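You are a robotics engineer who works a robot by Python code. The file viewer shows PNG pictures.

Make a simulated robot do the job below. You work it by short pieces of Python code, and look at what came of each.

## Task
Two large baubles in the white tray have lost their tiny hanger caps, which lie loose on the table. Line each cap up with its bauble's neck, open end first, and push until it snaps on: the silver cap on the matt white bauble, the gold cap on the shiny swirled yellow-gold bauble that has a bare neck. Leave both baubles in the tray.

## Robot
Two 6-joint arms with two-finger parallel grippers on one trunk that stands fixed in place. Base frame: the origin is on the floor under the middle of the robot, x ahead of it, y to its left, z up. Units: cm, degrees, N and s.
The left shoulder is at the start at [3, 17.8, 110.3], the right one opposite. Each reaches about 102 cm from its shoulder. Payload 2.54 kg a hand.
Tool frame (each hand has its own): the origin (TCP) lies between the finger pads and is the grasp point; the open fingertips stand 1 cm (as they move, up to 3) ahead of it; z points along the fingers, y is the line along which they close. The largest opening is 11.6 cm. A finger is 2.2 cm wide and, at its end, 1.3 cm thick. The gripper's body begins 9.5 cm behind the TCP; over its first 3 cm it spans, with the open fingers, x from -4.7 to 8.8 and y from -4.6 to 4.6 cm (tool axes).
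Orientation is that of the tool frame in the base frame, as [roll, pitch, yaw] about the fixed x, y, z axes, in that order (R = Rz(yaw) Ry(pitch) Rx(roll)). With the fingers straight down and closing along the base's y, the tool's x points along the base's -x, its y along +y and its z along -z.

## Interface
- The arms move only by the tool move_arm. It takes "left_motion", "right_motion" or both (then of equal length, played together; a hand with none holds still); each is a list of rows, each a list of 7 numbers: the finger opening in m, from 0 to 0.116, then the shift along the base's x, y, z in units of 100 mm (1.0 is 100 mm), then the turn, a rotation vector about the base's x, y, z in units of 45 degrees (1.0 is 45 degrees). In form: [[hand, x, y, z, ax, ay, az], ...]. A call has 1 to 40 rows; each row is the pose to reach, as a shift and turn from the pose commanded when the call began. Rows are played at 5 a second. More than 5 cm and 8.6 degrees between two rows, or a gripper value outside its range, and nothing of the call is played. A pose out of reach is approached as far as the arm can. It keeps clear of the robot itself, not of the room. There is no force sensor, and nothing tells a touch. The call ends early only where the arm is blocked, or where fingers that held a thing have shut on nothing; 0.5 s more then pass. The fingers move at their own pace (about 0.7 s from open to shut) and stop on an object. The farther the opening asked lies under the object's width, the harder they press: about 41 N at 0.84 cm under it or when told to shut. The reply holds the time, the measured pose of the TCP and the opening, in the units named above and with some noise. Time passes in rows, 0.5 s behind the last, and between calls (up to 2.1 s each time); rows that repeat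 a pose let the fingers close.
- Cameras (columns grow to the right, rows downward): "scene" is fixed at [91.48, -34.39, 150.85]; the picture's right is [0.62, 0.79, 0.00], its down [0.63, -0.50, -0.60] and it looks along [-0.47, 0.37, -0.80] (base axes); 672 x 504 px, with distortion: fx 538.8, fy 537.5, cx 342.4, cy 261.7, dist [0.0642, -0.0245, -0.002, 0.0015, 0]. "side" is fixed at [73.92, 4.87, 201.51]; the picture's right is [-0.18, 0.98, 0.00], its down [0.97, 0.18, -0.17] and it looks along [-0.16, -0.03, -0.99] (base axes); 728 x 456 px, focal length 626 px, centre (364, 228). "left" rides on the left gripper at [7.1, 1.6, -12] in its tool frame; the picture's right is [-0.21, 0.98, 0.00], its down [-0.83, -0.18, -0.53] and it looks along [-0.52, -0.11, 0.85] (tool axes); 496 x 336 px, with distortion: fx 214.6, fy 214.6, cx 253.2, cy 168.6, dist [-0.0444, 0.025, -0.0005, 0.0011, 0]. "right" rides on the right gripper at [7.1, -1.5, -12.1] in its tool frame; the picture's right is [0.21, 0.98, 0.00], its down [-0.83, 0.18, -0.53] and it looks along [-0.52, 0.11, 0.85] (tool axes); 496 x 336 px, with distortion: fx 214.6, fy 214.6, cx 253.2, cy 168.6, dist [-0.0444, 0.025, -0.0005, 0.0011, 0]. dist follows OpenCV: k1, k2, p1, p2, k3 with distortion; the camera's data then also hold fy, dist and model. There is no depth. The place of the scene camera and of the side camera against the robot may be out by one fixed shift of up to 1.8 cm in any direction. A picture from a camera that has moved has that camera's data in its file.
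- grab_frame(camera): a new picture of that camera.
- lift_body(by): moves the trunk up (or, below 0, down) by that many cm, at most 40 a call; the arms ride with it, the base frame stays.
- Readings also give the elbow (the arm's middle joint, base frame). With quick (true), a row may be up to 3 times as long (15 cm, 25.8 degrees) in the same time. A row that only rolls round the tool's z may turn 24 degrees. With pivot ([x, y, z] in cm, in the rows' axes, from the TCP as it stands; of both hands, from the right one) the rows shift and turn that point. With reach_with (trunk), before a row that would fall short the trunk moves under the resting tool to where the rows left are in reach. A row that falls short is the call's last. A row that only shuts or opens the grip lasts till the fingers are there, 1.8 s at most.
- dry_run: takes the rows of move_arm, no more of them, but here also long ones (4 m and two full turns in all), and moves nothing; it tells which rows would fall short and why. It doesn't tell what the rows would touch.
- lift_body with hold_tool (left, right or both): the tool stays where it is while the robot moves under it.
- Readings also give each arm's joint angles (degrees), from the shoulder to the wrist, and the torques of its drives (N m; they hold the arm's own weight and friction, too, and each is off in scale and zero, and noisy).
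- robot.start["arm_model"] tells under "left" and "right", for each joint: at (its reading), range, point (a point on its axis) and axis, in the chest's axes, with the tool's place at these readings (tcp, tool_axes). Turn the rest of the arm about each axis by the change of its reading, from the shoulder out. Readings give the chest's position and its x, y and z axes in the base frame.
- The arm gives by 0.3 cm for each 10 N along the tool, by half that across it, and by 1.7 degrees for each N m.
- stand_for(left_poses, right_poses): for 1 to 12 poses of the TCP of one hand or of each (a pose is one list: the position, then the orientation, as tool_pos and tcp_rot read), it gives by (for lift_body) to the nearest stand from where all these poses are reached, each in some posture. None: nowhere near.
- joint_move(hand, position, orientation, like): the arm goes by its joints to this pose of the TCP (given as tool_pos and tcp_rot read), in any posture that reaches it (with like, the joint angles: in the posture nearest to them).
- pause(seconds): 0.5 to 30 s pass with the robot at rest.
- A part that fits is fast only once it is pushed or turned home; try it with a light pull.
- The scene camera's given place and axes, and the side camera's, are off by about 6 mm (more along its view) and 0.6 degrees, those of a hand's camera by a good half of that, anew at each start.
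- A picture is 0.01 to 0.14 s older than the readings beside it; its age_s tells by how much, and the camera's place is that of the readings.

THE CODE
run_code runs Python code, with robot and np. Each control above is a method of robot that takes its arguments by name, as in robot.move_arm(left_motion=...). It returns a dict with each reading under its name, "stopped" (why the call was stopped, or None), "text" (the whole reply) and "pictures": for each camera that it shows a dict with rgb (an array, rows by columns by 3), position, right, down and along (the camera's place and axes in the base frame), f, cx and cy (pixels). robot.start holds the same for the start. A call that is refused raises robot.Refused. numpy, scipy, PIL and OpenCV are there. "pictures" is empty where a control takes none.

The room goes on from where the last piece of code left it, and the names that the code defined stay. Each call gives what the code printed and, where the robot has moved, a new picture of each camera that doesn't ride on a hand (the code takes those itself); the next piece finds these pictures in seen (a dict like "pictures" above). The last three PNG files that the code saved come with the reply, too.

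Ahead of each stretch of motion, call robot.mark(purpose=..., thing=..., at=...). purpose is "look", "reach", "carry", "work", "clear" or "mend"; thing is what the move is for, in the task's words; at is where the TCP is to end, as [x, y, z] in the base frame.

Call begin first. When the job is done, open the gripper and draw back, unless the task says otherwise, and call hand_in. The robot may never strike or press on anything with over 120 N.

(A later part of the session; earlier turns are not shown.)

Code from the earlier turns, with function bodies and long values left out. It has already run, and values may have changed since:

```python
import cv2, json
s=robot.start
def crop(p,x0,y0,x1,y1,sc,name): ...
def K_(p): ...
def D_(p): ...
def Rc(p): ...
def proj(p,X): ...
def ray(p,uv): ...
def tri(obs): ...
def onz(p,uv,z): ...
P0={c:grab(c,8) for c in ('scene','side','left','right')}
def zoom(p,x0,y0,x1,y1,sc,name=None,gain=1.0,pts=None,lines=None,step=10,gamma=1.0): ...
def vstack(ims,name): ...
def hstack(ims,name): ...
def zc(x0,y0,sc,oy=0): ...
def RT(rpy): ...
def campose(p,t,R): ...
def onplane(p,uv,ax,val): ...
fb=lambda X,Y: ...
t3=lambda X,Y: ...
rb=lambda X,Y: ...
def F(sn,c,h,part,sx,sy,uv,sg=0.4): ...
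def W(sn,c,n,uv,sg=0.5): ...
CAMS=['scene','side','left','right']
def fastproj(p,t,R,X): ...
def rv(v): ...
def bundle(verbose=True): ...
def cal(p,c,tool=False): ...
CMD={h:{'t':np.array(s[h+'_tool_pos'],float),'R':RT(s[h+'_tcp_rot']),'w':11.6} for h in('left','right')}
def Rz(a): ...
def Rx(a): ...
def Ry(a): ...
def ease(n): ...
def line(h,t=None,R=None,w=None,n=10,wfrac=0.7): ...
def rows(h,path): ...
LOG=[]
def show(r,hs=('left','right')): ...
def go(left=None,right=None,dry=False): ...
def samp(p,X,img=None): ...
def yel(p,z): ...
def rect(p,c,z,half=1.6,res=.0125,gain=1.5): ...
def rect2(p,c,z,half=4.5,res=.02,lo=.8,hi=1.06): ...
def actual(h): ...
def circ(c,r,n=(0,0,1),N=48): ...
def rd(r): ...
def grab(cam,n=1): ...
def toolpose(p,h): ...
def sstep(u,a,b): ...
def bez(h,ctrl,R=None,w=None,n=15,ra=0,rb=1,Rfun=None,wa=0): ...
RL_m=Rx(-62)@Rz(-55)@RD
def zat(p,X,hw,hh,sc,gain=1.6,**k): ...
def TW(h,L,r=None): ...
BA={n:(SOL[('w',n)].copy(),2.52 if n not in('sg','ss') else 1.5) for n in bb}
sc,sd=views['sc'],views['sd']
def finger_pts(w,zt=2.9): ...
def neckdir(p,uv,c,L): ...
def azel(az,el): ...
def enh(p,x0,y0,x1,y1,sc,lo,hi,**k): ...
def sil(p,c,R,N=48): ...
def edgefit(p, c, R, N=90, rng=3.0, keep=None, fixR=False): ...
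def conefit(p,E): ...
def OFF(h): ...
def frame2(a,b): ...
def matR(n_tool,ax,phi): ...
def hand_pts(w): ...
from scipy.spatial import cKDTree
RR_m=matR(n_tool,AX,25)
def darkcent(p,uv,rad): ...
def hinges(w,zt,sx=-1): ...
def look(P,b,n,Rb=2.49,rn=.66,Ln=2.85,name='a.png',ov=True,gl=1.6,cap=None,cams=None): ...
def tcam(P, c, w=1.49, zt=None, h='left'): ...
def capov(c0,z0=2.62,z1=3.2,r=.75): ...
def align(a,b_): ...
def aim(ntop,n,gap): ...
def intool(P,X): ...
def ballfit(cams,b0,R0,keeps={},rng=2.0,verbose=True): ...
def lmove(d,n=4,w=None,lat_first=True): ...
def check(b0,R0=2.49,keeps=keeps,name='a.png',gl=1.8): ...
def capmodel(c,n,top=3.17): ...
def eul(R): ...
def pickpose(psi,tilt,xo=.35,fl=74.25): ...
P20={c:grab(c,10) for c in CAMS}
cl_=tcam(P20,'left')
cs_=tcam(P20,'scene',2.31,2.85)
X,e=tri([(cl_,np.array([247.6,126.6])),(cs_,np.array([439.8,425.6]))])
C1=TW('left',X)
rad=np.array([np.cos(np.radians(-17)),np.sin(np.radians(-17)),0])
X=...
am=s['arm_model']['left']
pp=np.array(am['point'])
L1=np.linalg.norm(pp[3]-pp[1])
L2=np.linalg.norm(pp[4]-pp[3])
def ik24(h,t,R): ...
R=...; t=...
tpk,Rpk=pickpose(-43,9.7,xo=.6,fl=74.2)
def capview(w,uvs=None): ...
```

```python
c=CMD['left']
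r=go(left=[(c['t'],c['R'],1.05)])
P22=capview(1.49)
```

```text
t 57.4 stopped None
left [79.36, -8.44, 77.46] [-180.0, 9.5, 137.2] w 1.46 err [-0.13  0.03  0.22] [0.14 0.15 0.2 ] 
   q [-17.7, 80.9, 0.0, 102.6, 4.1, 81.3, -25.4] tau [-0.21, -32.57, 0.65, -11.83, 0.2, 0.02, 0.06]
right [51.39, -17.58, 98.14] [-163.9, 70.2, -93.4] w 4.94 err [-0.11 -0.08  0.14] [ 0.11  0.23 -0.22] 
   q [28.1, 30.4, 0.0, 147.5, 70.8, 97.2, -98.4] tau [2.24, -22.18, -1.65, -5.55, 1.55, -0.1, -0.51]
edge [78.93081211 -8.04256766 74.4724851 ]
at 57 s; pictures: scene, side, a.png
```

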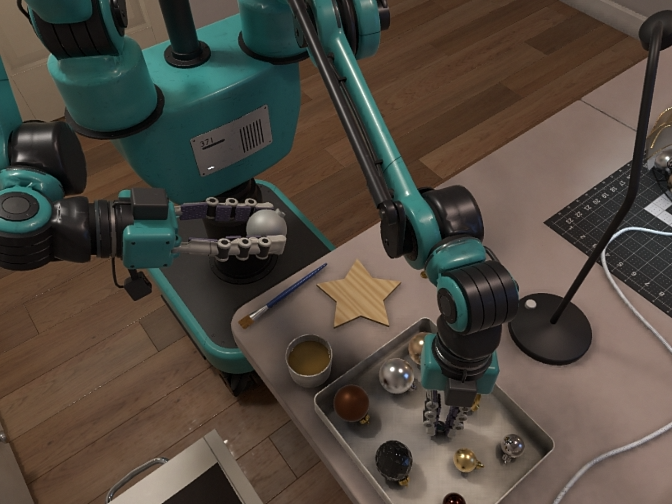

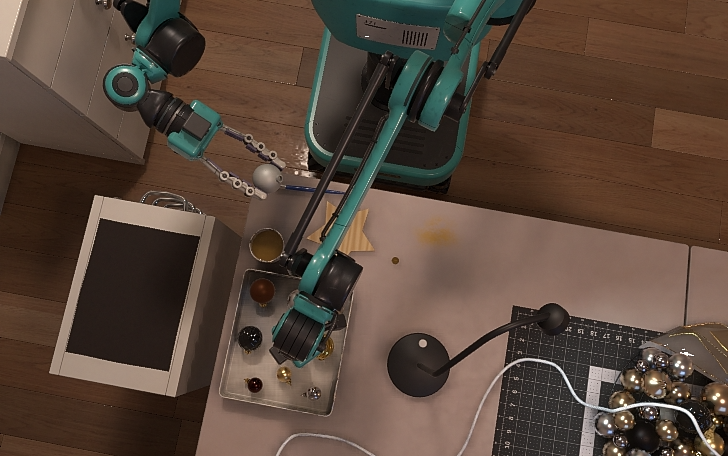

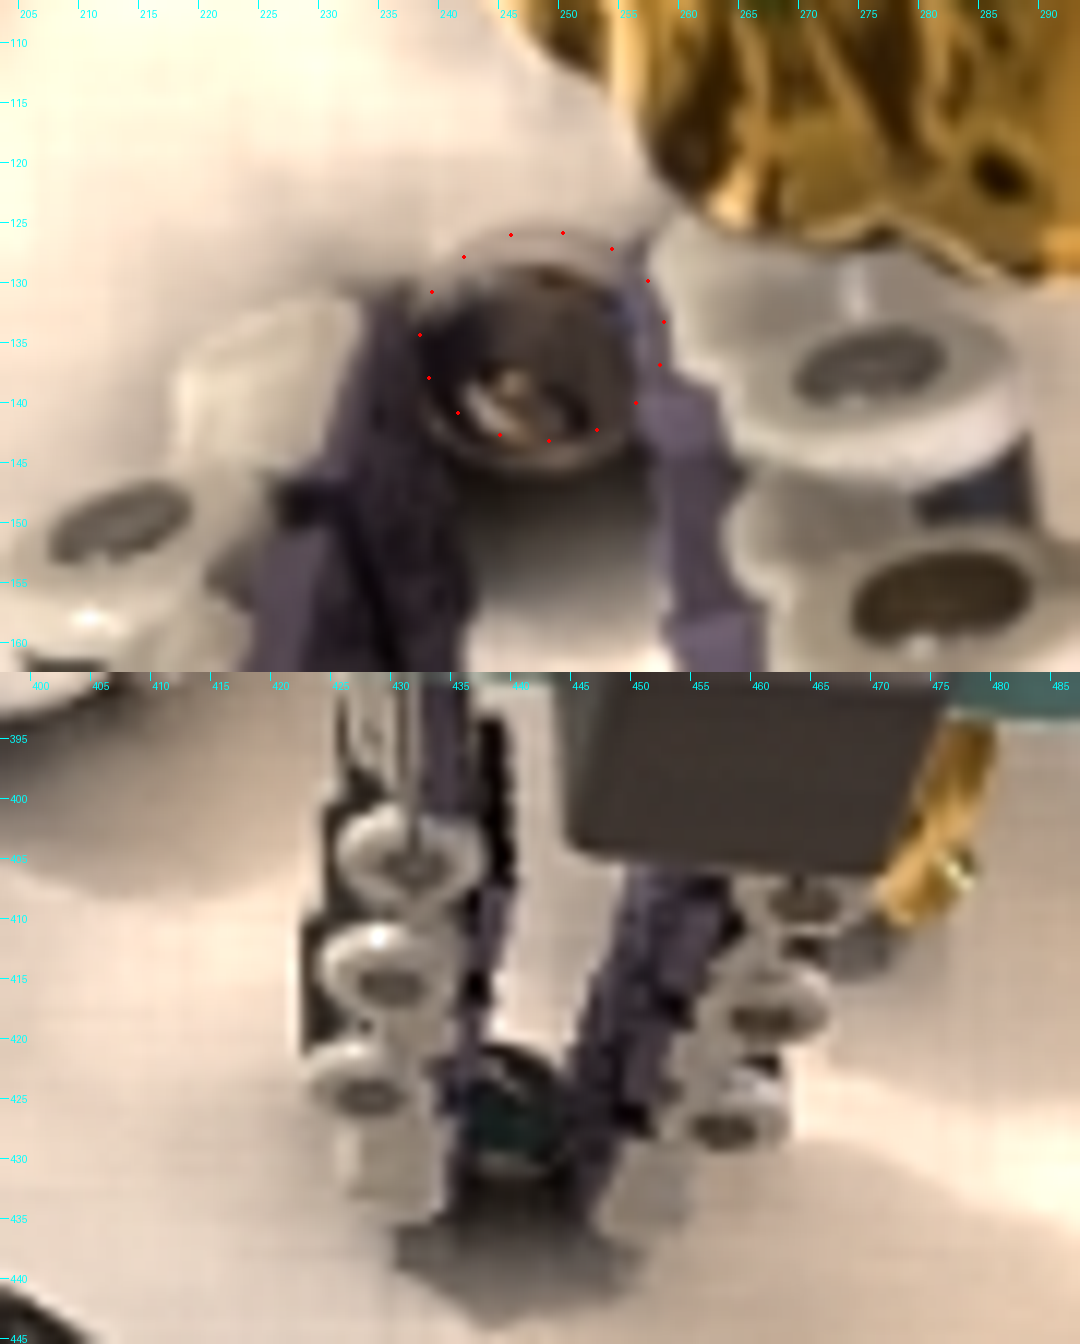

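```python
c=CMD['left'];tl=c['t']+[-1.5,0.3,7]
robot.mark(purpose='mend',thing='silver cap',at=list(map(float,tl)))
r=go(left=bez('left',[c['t']+[0,0,6],tl],n=8))
P23={c:grab(c,10) for c in CAMS}
def cap3(c,tilt,roll=0,h=.57):
    a=Rx(roll)@Ry(tilt)@np.array([0,0,1.]);c=np.array(c,float)
    return np.concatenate([circ(c,.70,a,17),circ(c+h*a,.75,a,17),[c-.75*a]])
def capfig(P,c,tilt,w=1.46,name='a.png',cs=('left','scene','side'),roll=0):
    A=[];B=[]
    for cn,hw,s_ in(('left',16,14),('scene',11,20),('side',9,25)):
        if cn not in cs: continue
        p=tcam(P,cn,w);A.append(zat(p,np.array(c),hw,hw,s_,1.7,step=5,pts=proj(p,cap3(c,tilt,roll))));B.append(zat(p,np.array(c),hw,hw,s_,1.7,step=5))
    vstack([hstack(A,None),hstack(B,None)],name)
capfig(P23,[.5,0,2.7],9.6,cs=('left','scene'))
```

```text
left max step 1.59 0.0
clock: 58.4
left_tool_pos: [79.41, -8.36, 80.09]
left_tcp_rot: [-180.0, 9.6, 137.2]
left_width: 0.98
left_joint angles: [-17.7, 78.0, 0.0, 100.7, 4.1, 81.2, -25.4]
left_joint torques: [0.35, -35.69, 0.89, -14.33, 0.29, -0.24, -0.06]
left_elbow: [35.82, 7.46, 110.72]
right_tool_pos: [51.42, -17.59, 98.13]
right_tcp_rot: [-163.9, 70.2, -93.4]
right_width: 4.94
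right_joint angles: [28.1, 30.4, 0.0, 147.5, 70.8, 97.2, -98.4]
right_joint torques: [2.24, -21.76, -1.77, -5.55, 1.52, -0.16, -0.47]
right_elbow: [18.64, -26.34, 134.01]
left joints allow a turn about the tool's z of: [140.0, -190.0]
trunk travel left (down, up): [-8.2, 45.8]
chest position: [0.29, -0.09, 103.26]
chest axes: [[1.0, 0.0, -0.0035], [0.0, 1.0, 0.0013], [0.0035, -0.0013, 1.0]]
stopped in row 3 (left hand): the held thing left the tool; the commanded pose is now the measured one
t 58.4 stopped stopped in row 3 (left hand): the held thing left the tool; the commanded pose is now the measured one
left [79.41, -8.36, 80.09] [-180.0, 9.6, 137.2] w 0.98 err [ 1.42 -0.19 -4.15] [0.07 0.07 0.2 ] 
   q [-17.7, 78.0, 0.0, 100.7, 4.1, 81.2, -25.4] tau [0.35, -35.69, 0.89, -14.33, 0.29, -0.24, -0.06]
right [51.42, -17.59, 98.13] [-163.9, 70.2, -93.4] w 4.94 err [-0.08 -0.09  0.13] [ 0.11  0.23 -0.22] 
   q [28.1, 30.4, 0.0, 147.5, 70.8, 97.2, -98.4] tau [2.24, -21.76, -1.77, -5.55, 1.52, -0.16, -0.47]
at 58 s; pictures: scene, side, a.png
```

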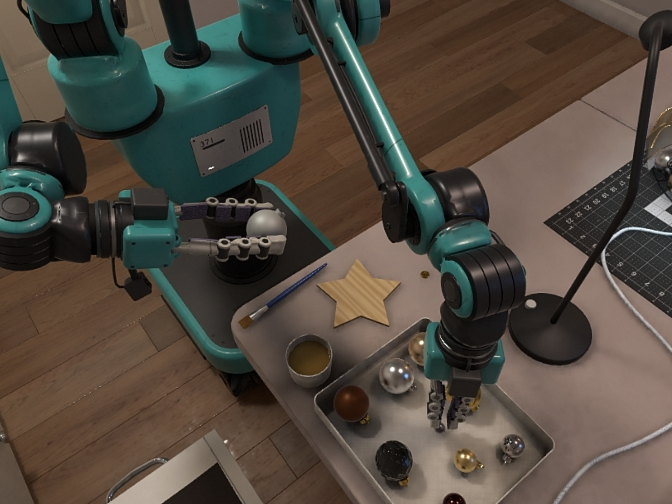

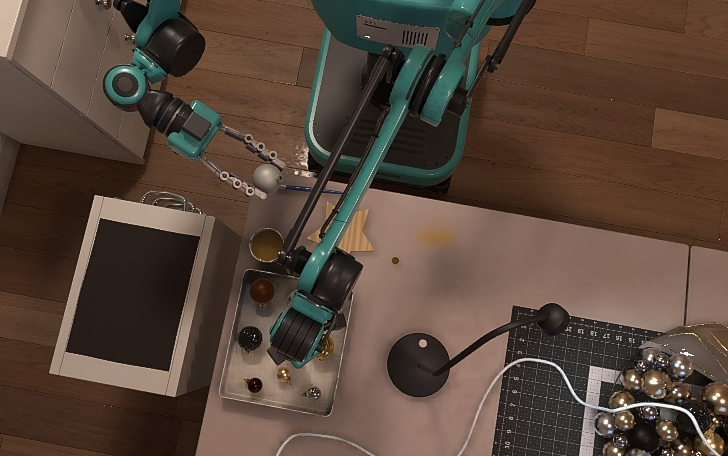

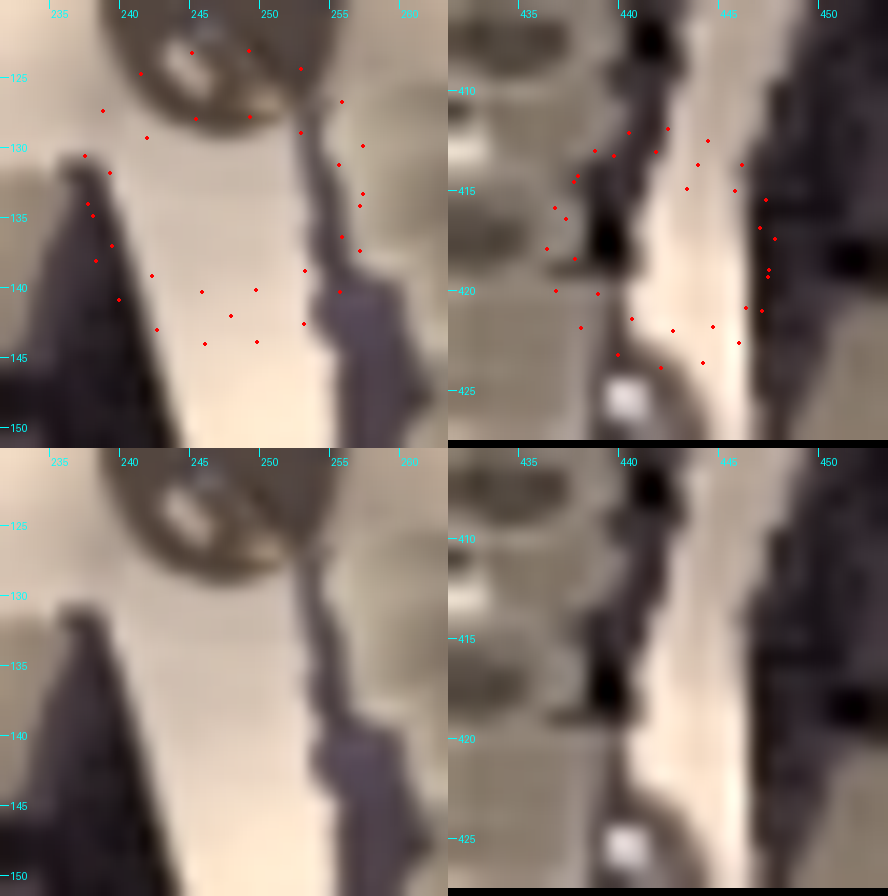

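```python
def resync(h):
    t,R=rd(LOG[-1])[h];CMD[h]['t']=t.copy();CMD[h]['R']=R.copy()
resync('left');resync('right')
pc=cal(P23['left'],'left');ps=cal(P23['scene'],'scene')
C2=onz(pc,np.array([247.3,120.7]),74.5);print(C2)
a=zat(pc,C2,20,20,14,1.8,step=5,pts=proj(pc,circ(C2,.75,N=16)));b_=zat(ps,C2,20,20,14,1.8,step=5,pts=proj(ps,circ(C2,.75,N=16)))
hstack([a,b_,rect(pc,C2,74.5,half=1.4,res=.005,gain=2.4)],'a.png')
```

```text
[79.5737365  -8.57264231 74.5       ]
at 58 s; pictures: a.png
```

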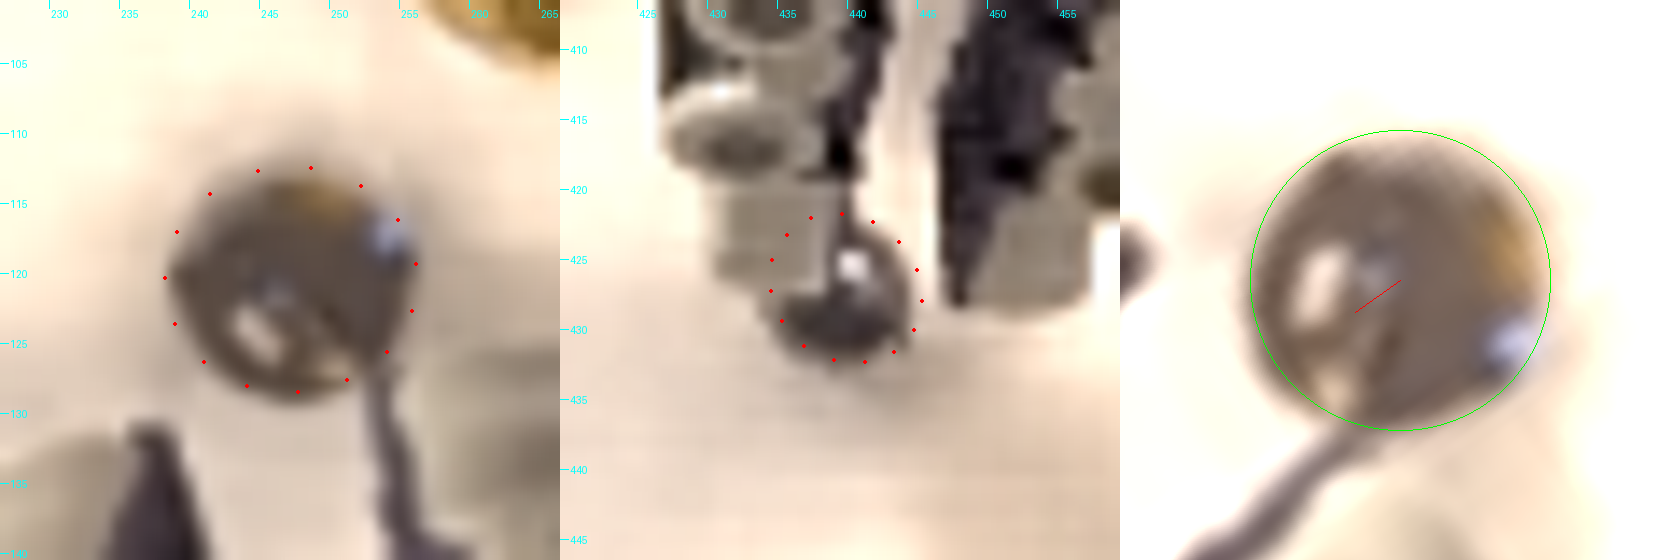

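```python
C1=onz(pc,np.array([247.2,121.0]),74.55);print(C1)
cs={'left':pc,'scene':cal(P0['scene'],'scene'),'side':cal(P0['side'],'side')};csw=ballfit(cs,BA['swirl'][0],2.42,rng=3.5)
for psi in(-15,-20,-25,-30,-35):
  for w_ in(1.0,1.3):
    t,R=pickpose(psi,9,xo=.15,fl=74.62);X=t+finger_pts(w_)@R.T
    print(psi,w_,(np.linalg.norm(X-csw,axis=1).min()-2.5).round(2),ik24('left',t,R))
```

```text
[79.5661463  -8.57814196 74.55      ]
ball [78.366 -3.318 77.039  2.361] {'left': 116, 'scene': 117, 'side': 115} 0.66
-15 1.0 -0.14 [ 81.1 102.3]
-15 1.3 -0.27 [ 81.1 102.3]
-20 1.0 -0.11 [ 81.1 102.3]
-20 1.3 -0.23 [ 81.1 102.3]
-25 1.0 -0.03 [ 81.2 102.2]
-25 1.3 -0.13 [ 81.2 102.2]
-30 1.0 0.09 [ 81.4 101.9]
-30 1.3 0.02 [ 81.4 101.9]
-35 1.0 0.25 [ 81.9 101.5]
-35 1.3 0.2 [ 81.9 101.5]
at 58 s; pictures: none, as the robot has not moved
```

```python
tpk,Rpk=pickpose(-39,9.7,xo=.35,fl=74.62);X=tpk+finger_pts(1.35)@Rpk.T;print(np.linalg.norm(X-csw,axis=1).min()-2.5,ik24('left',tpk,Rpk))
robot.mark(purpose='mend',thing='silver cap',at=list(map(float,tpk)))
r=go(left=line('left',tpk,Rpk,1.4,5))
P24=capview(1.4)
```

```text
0.5293690056173661 [ 81.8 101.6]
t 60.3 stopped None
left [79.41, -8.43, 77.66] [-179.9, 9.6, 140.8] w 1.36 err [-0.04  0.05  0.  ] [-0.01  0.14 -0.22] 
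   q [-18.0, 79.9, 0.0, 103.0, 3.5, 80.9, -21.5] tau [0.64, -35.95, 0.66, -14.01, 0.29, -0.24, -0.05]
right [51.52, -17.62, 98.05] [-164.0, 70.2, -93.4] w 4.94 err [ 0.1  -0.03 -0.08] [0.   0.03 0.09] 
   q [28.1, 30.4, 0.0, 147.5, 70.8, 97.2, -98.4] tau [2.41, -21.77, -1.7, -5.53, 1.54, -0.06, -0.51]
edge [78.95760104 -8.06745118 74.67147302]
at 60 s; pictures: scene, side, a.png
```

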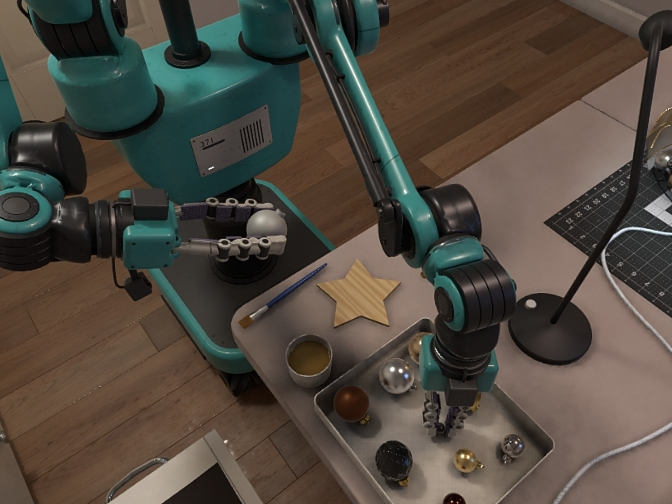

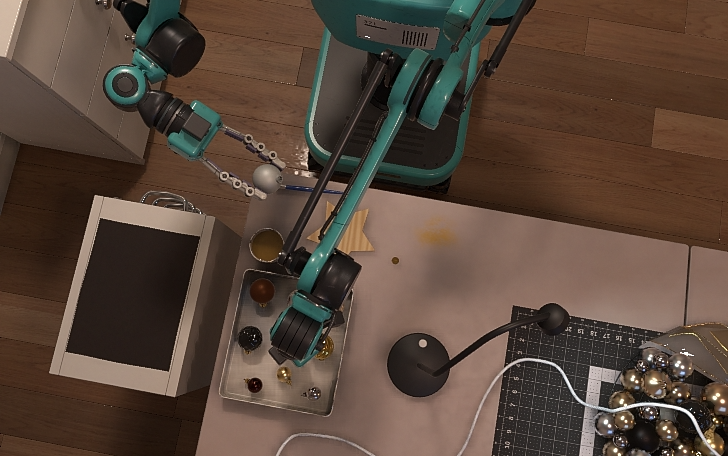

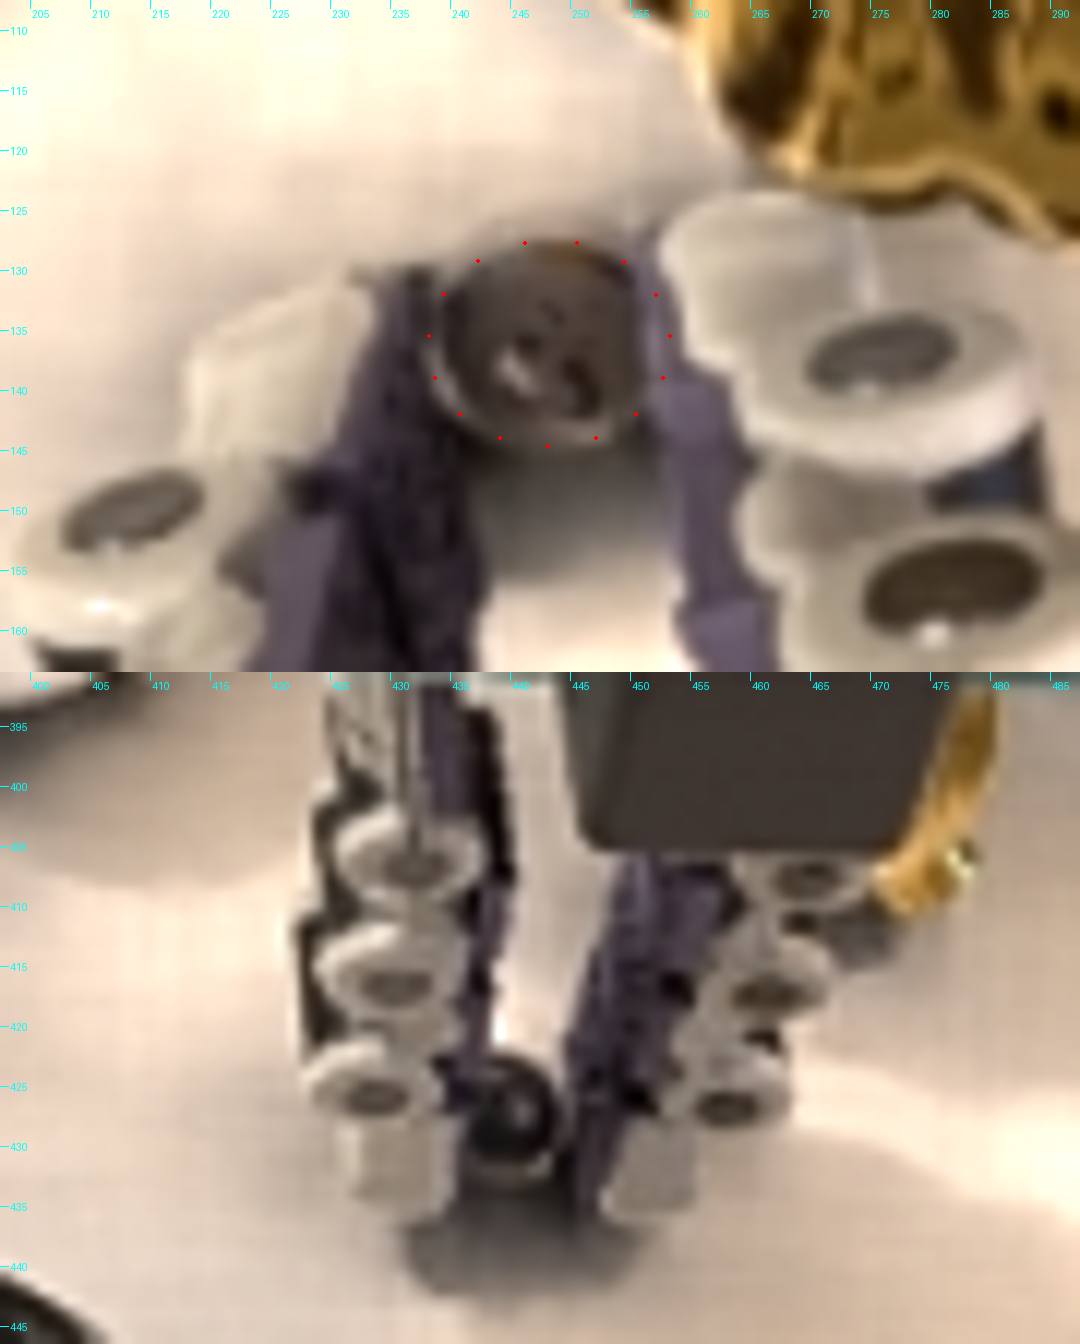

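```python
c=CMD['left'];dy=c['R']@[0,-.05,0]
r=go(left=[(c['t']+dy+[0,0,-.05],c['R'],0.9),(c['t']+dy+[0,0,-.11],c['R'],0.45),(c['t']+dy+[0,0,-.17],c['R'],0.0),(c['t']+dy+[0,0,-.17],c['R'],0.0)])
P25=capview(.1)
```

```text
t 62.6 stopped None
left [79.34, -8.51, 77.72] [-179.9, 9.7, 140.8] w 0.21 err [-0.08  0.01  0.23] [-0.08  0.06 -0.22] 
   q [-17.9, 79.3, 0.0, 103.9, 3.5, 80.7, -21.5] tau [0.56, -34.26, 0.95, -13.66, 0.11, 0.01, -0.04]
right [51.51, -17.62, 98.05] [-163.9, 70.2, -93.3] w 4.94 err [ 0.09 -0.03 -0.08] [0.  0.  0.1] 
   q [28.1, 30.4, 0.0, 147.5, 70.8, 97.2, -98.4] tau [2.36, -21.56, -1.59, -5.59, 1.57, -0.03, -0.5]
edge [78.89164381 -8.15074838 74.73046576]
at 63 s; pictures: scene, side, a.png
```

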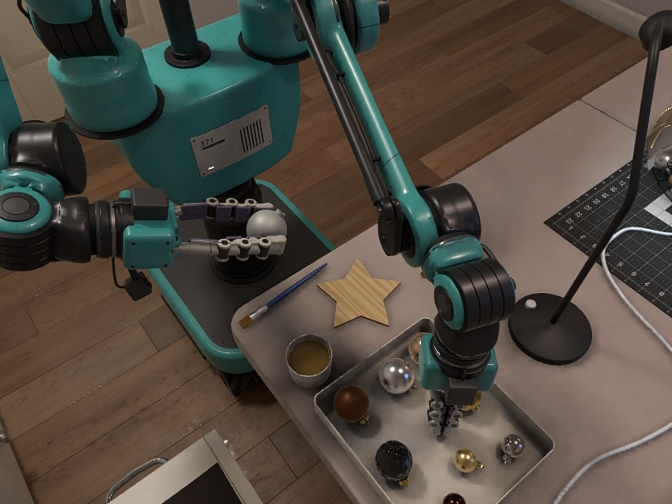

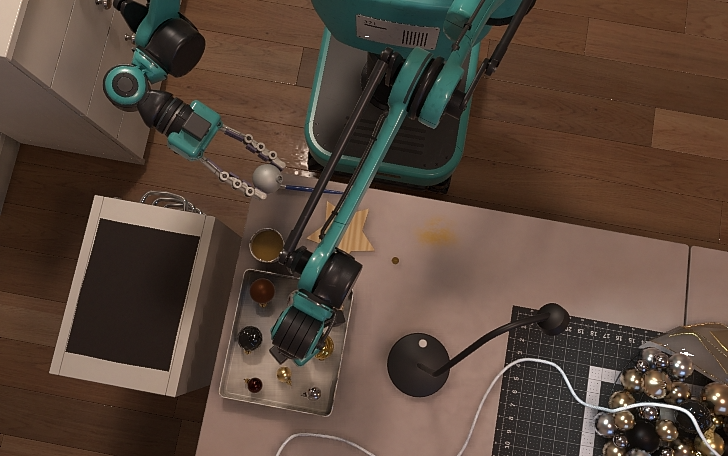

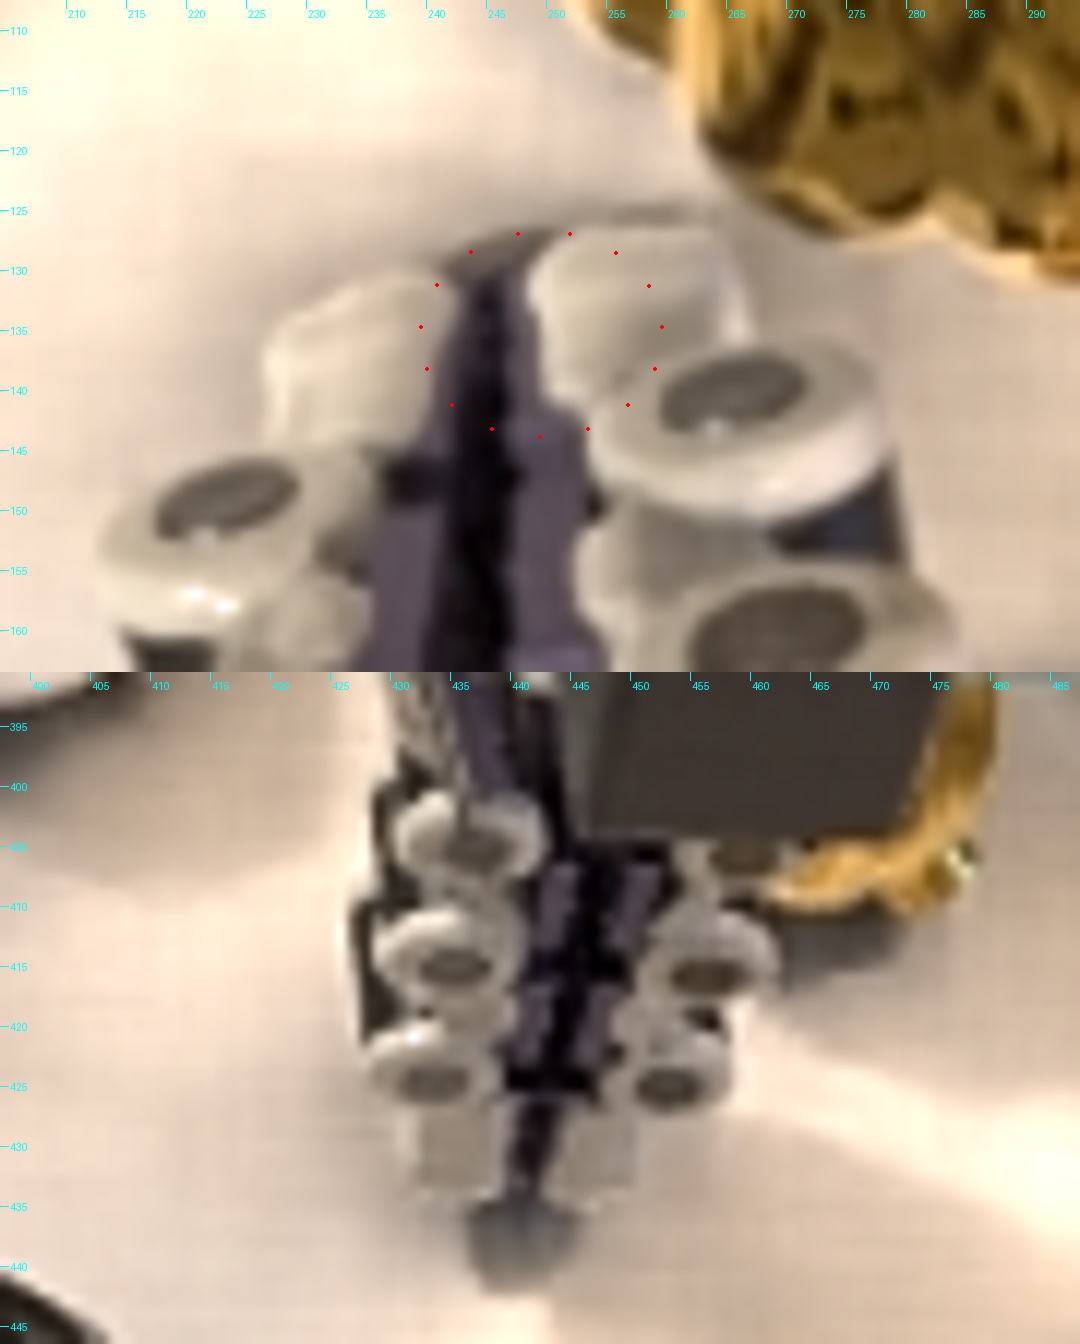

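```python
c=CMD['left'];tl=c['t']+[-1.8,0.0,7]
robot.mark(purpose='mend',thing='silver cap',at=list(map(float,tl)))
r=go(left=bez('left',[c['t']+[0,0,6],tl],n=8))
P26={c:grab(c,10) for c in CAMS}
ims=[zat(cal(P26[c],c),TW('left',[.3,0,3]),hw,hw,s_,1.6,step=5) for c,hw,s_ in(('scene',32,10),('right',20,16),('left',40,8),('side',16,20))]
vstack([hstack(ims[:2],None),hstack(ims[2:],None)],'a.png')
```

```text
left max step 1.59 0.0
t 64.7 stopped None
left [77.54, -8.65, 84.55] [-180.0, 9.7, 140.8] w 0.15 err [-0.08 -0.13  0.06] [-0.   0.  -0.2] 
   q [-18.4, 68.7, 0.0, 102.6, 3.4, 80.7, -21.0] tau [0.06, -34.74, 0.79, -13.84, 0.31, -0.2, -0.04]
right [51.53, -17.62, 98.04] [-163.9, 70.2, -93.3] w 4.94 err [ 0.11 -0.03 -0.09] [0.  0.  0.1] 
   q [28.1, 30.4, 0.0, 147.5, 70.8, 97.2, -98.4] tau [2.43, -22.76, -1.85, -5.69, 1.55, -0.1, -0.5]
at 65 s; pictures: scene, side, a.png
```

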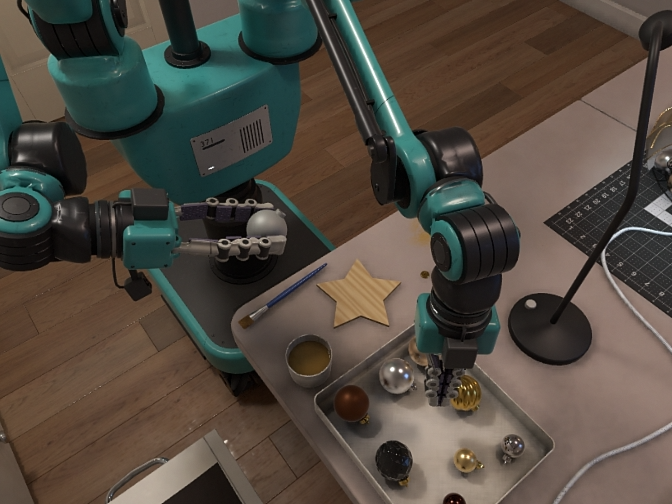

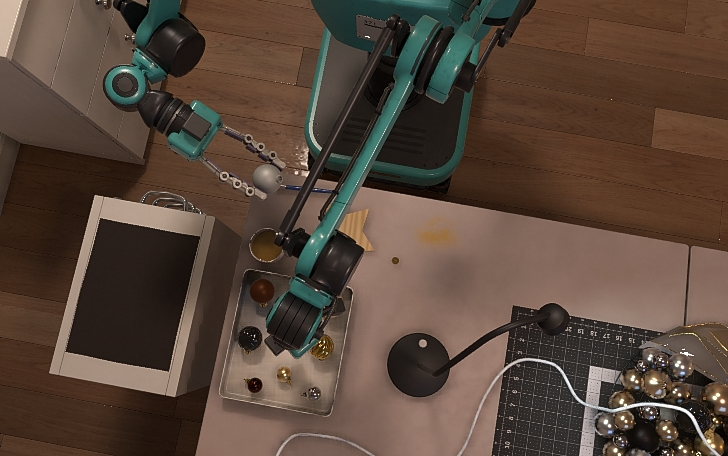

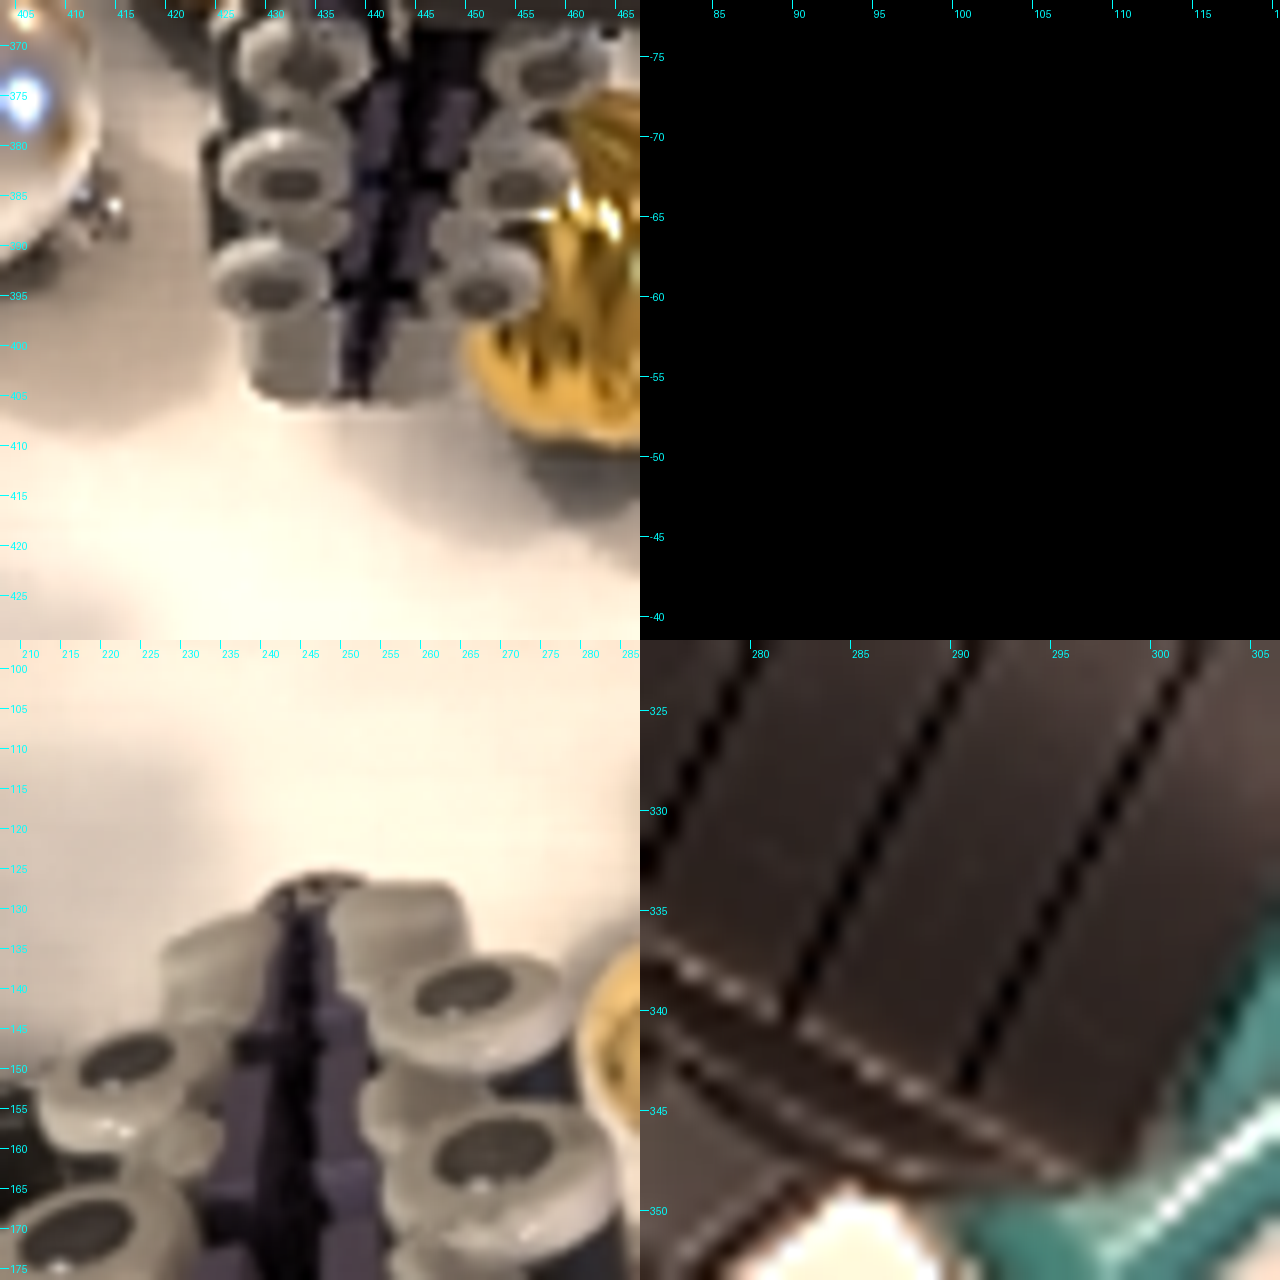

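```python
n_tool=np.array([-0.785,0.235,0.573]);n_tool/=np.linalg.norm(n_tool);b_tool=np.array([0.15,0,1.6])
BM2=np.array([52,-4,97.5]);AX2=RR_m@n_tool;print(AX2)
capax=Ry(9.6)@np.array([0,0,1.])
RL2=align(RL_m@capax,-AX2)@RL_m;tw=BM2+(2.93+8.5)*AX2-RL2@[.45,0,3.4];print(tw,RL2[:,2],RL2.T@(sc['position']-tw))
c=CMD['left'];pl_=bez('left',[c['t']+[-5,3,7],tw],RL2,n=20,ra=.1)
tr=BM2-RR_m@b_tool;cr=CMD['right']
pr_=[(cr['t'],cr['R'],4.4)]*8+line('right',tr,RR_m,None,12)
print(min(cKDTree(a[0]+hand_pts(.2)@a[1].T).query(b_[0]+hand_pts(5)@b_[1].T)[0].min() for a,b_ in zip(pl_,pr_)),min(np.linalg.norm(a[0]+hand_pts(.2)@a[1].T-[67.9,29.3,114],axis=1).min() for a in pl_))
d=go(left=pl_,right=pr_,dry=True);assert 'every row' in d['text']
robot.mark(purpose='mend',thing='silver cap',at=list(map(float,tw)))
r=go(left=pl_,right=pr_)
P27={c:grab(c,12) for c in CAMS}
ims=[zat(cal(P27[c],c),TW('left',[.3,0,3]),hw,hw,s_,1.6,step=5) for c,hw,s_ in(('scene',16,20),('right',20,16),('left',20,16),('side',16,20))]
vstack([hstack(ims[:2],None),hstack(ims[2:],None)],'a.png')
```

```text
[-0.02205125  0.84874261  0.52834622]
[ 51.60206991   8.66235354 105.26305099] [ 0.11682125 -0.90747453 -0.40353783] [-68.85188905  -1.8512976   26.9178095 ]
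left max step 3.3 4.16
9.525425138986225 7.305019977439071
every row is in reach
t 69.9 stopped None
left [51.44, 8.65, 105.29] [-130.6, 51.2, 153.4] w 0.15 err [-0.16 -0.01  0.03] [ 0.25  0.18 -0.13] 
   q [16.1, 20.3, 0.0, 130.1, 65.7, 98.1, -62.4] tau [-0.46, -19.09, 0.89, -11.1, 1.73, 0.08, 0.04]
right [51.57, -5.28, 98.06] [-163.9, 70.1, -93.4] w 4.94 err [ 0.09  0.09 -0.1 ] [ 0.01  0.23 -0.22] 
   q [12.8, 26.3, 0.0, 151.5, 70.8, 82.8, -93.4] tau [2.63, -20.19, -1.67, -5.66, 1.55, -0.26, -0.51]
at 70 s; pictures: scene, side, a.png
```

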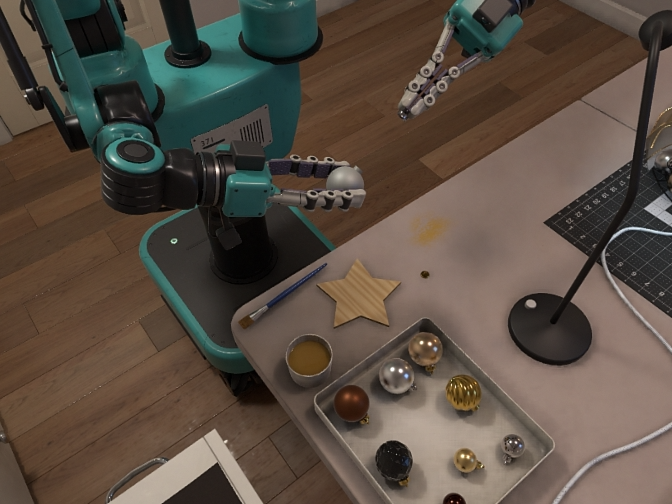

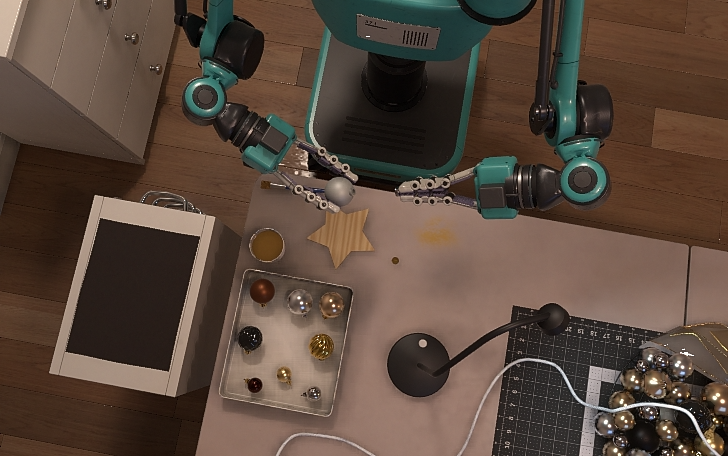

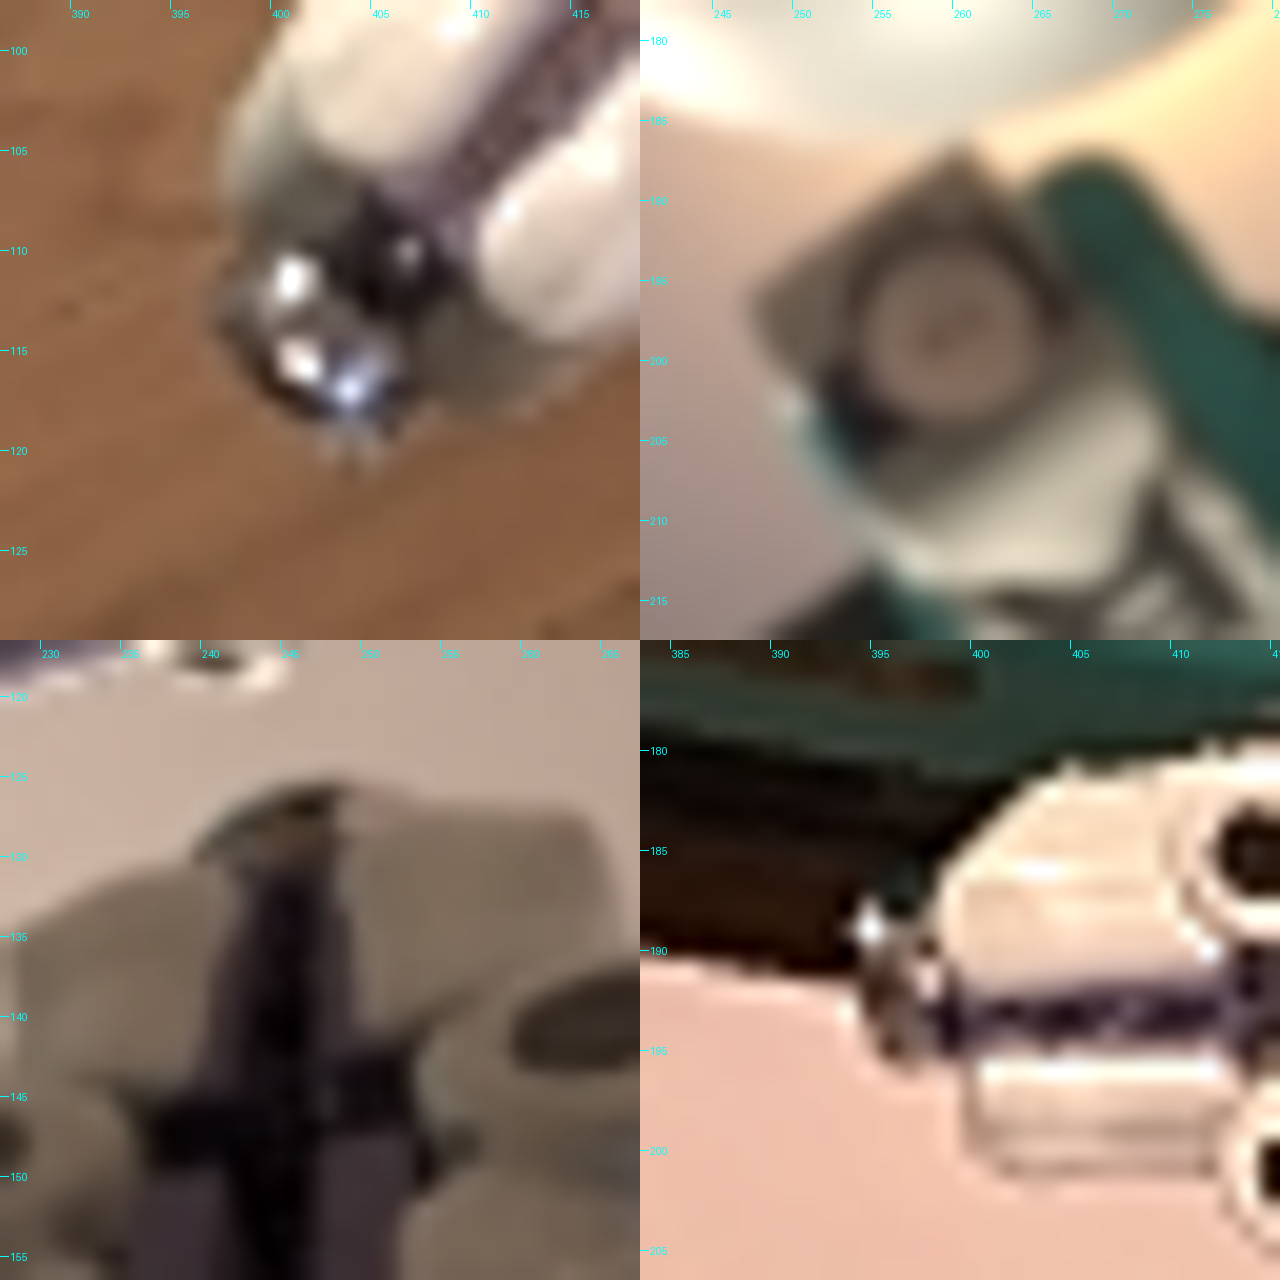

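```python
def tcam2(P,c,w=.15,zt=2.55):
    if c=='right':
        p=cal(P[c],c);t,R=P[c]['rd']['left'];return campose(p,R.T@(p['position']-t),R.T@Rc(p))
    return tcam(P,c,w,zt)
def capfig(P,c,tilt,name='a.png',roll=0,w=.15,zt=2.55,cs=CAMS):
    A=[];B=[]
    for cn,hw,s_ in(('left',16,12),('scene',11,17),('side',9,21),('right',16,12)):
        if cn not in cs: continue
        p=tcam2(P,cn,w,zt);ln=[proj(p,np.array([[1.07,sy*y,zt+.05] if k in(0,3,4) else [-1.07,sy*y,zt+.05] for k,y in enumerate((w/2,w/2,w/2+1.2,w/2+1.2,w/2))])) for sy in(-1,1)]
        A.append(zat(p,np.array(c),hw,hw,s_,1.7,step=5,pts=proj(p,cap3(c,tilt,roll)),lines=ln));B.append(zat(p,np.array(c),hw,hw,s_,1.7,step=5))
    vstack([hstack(A,None),hstack(B,None)],name)
capfig(P27,[.35,0,2.88],9.6)
cams={c:tcam2(P27,c) for c in CAMS};print([cams[c]['shiftpx'] for c in('scene','side')])
bt=intool(P27,TW('right',b_tool));print(bt)
bt=ballfit({c:cams[c] for c in('left','scene','side')},bt,2.49,rng=2.5)
uv,al,e=conefit(cams['right'],edgefit(cams['right'],bt,2.49));print('right ball resid',uv-proj(cams['right'],bt)[0])
nt=rd(LOG[-1])['left'][1].T@rd(LOG[-1])['right'][1]@n_tool
look(P27,bt,nt,Ln=2.93,cams=cams,name='b.png')
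for c,sl in(('scene',np.s_[0:370,500:672]),('side',np.s_[295:400,380:580])):
    print(c,cv2.phaseCorrelate(P0[c]['rgbf'].mean(2)[sl],P27[c]['rgbf'].mean(2)[sl]))
```

```text
[array([ 0.30890367, -0.11823955]), array([0.09540575, 0.10387797])]
[ 2.25983494  0.31157467 14.6768234 ]
ball [ 2.276  0.209 14.68   2.501] {'left': 113, 'scene': 117, 'side': 119} 0.25
right ball resid [-0.61396967 -0.75504365]
scene ((-0.0018243031923645958, 0.5255973849233158), 0.9266063856362506)
side ((-0.02147648579801853, 0.04703921337596739), 0.9944275309284979)
at 70 s; pictures: a.png, b.png
```

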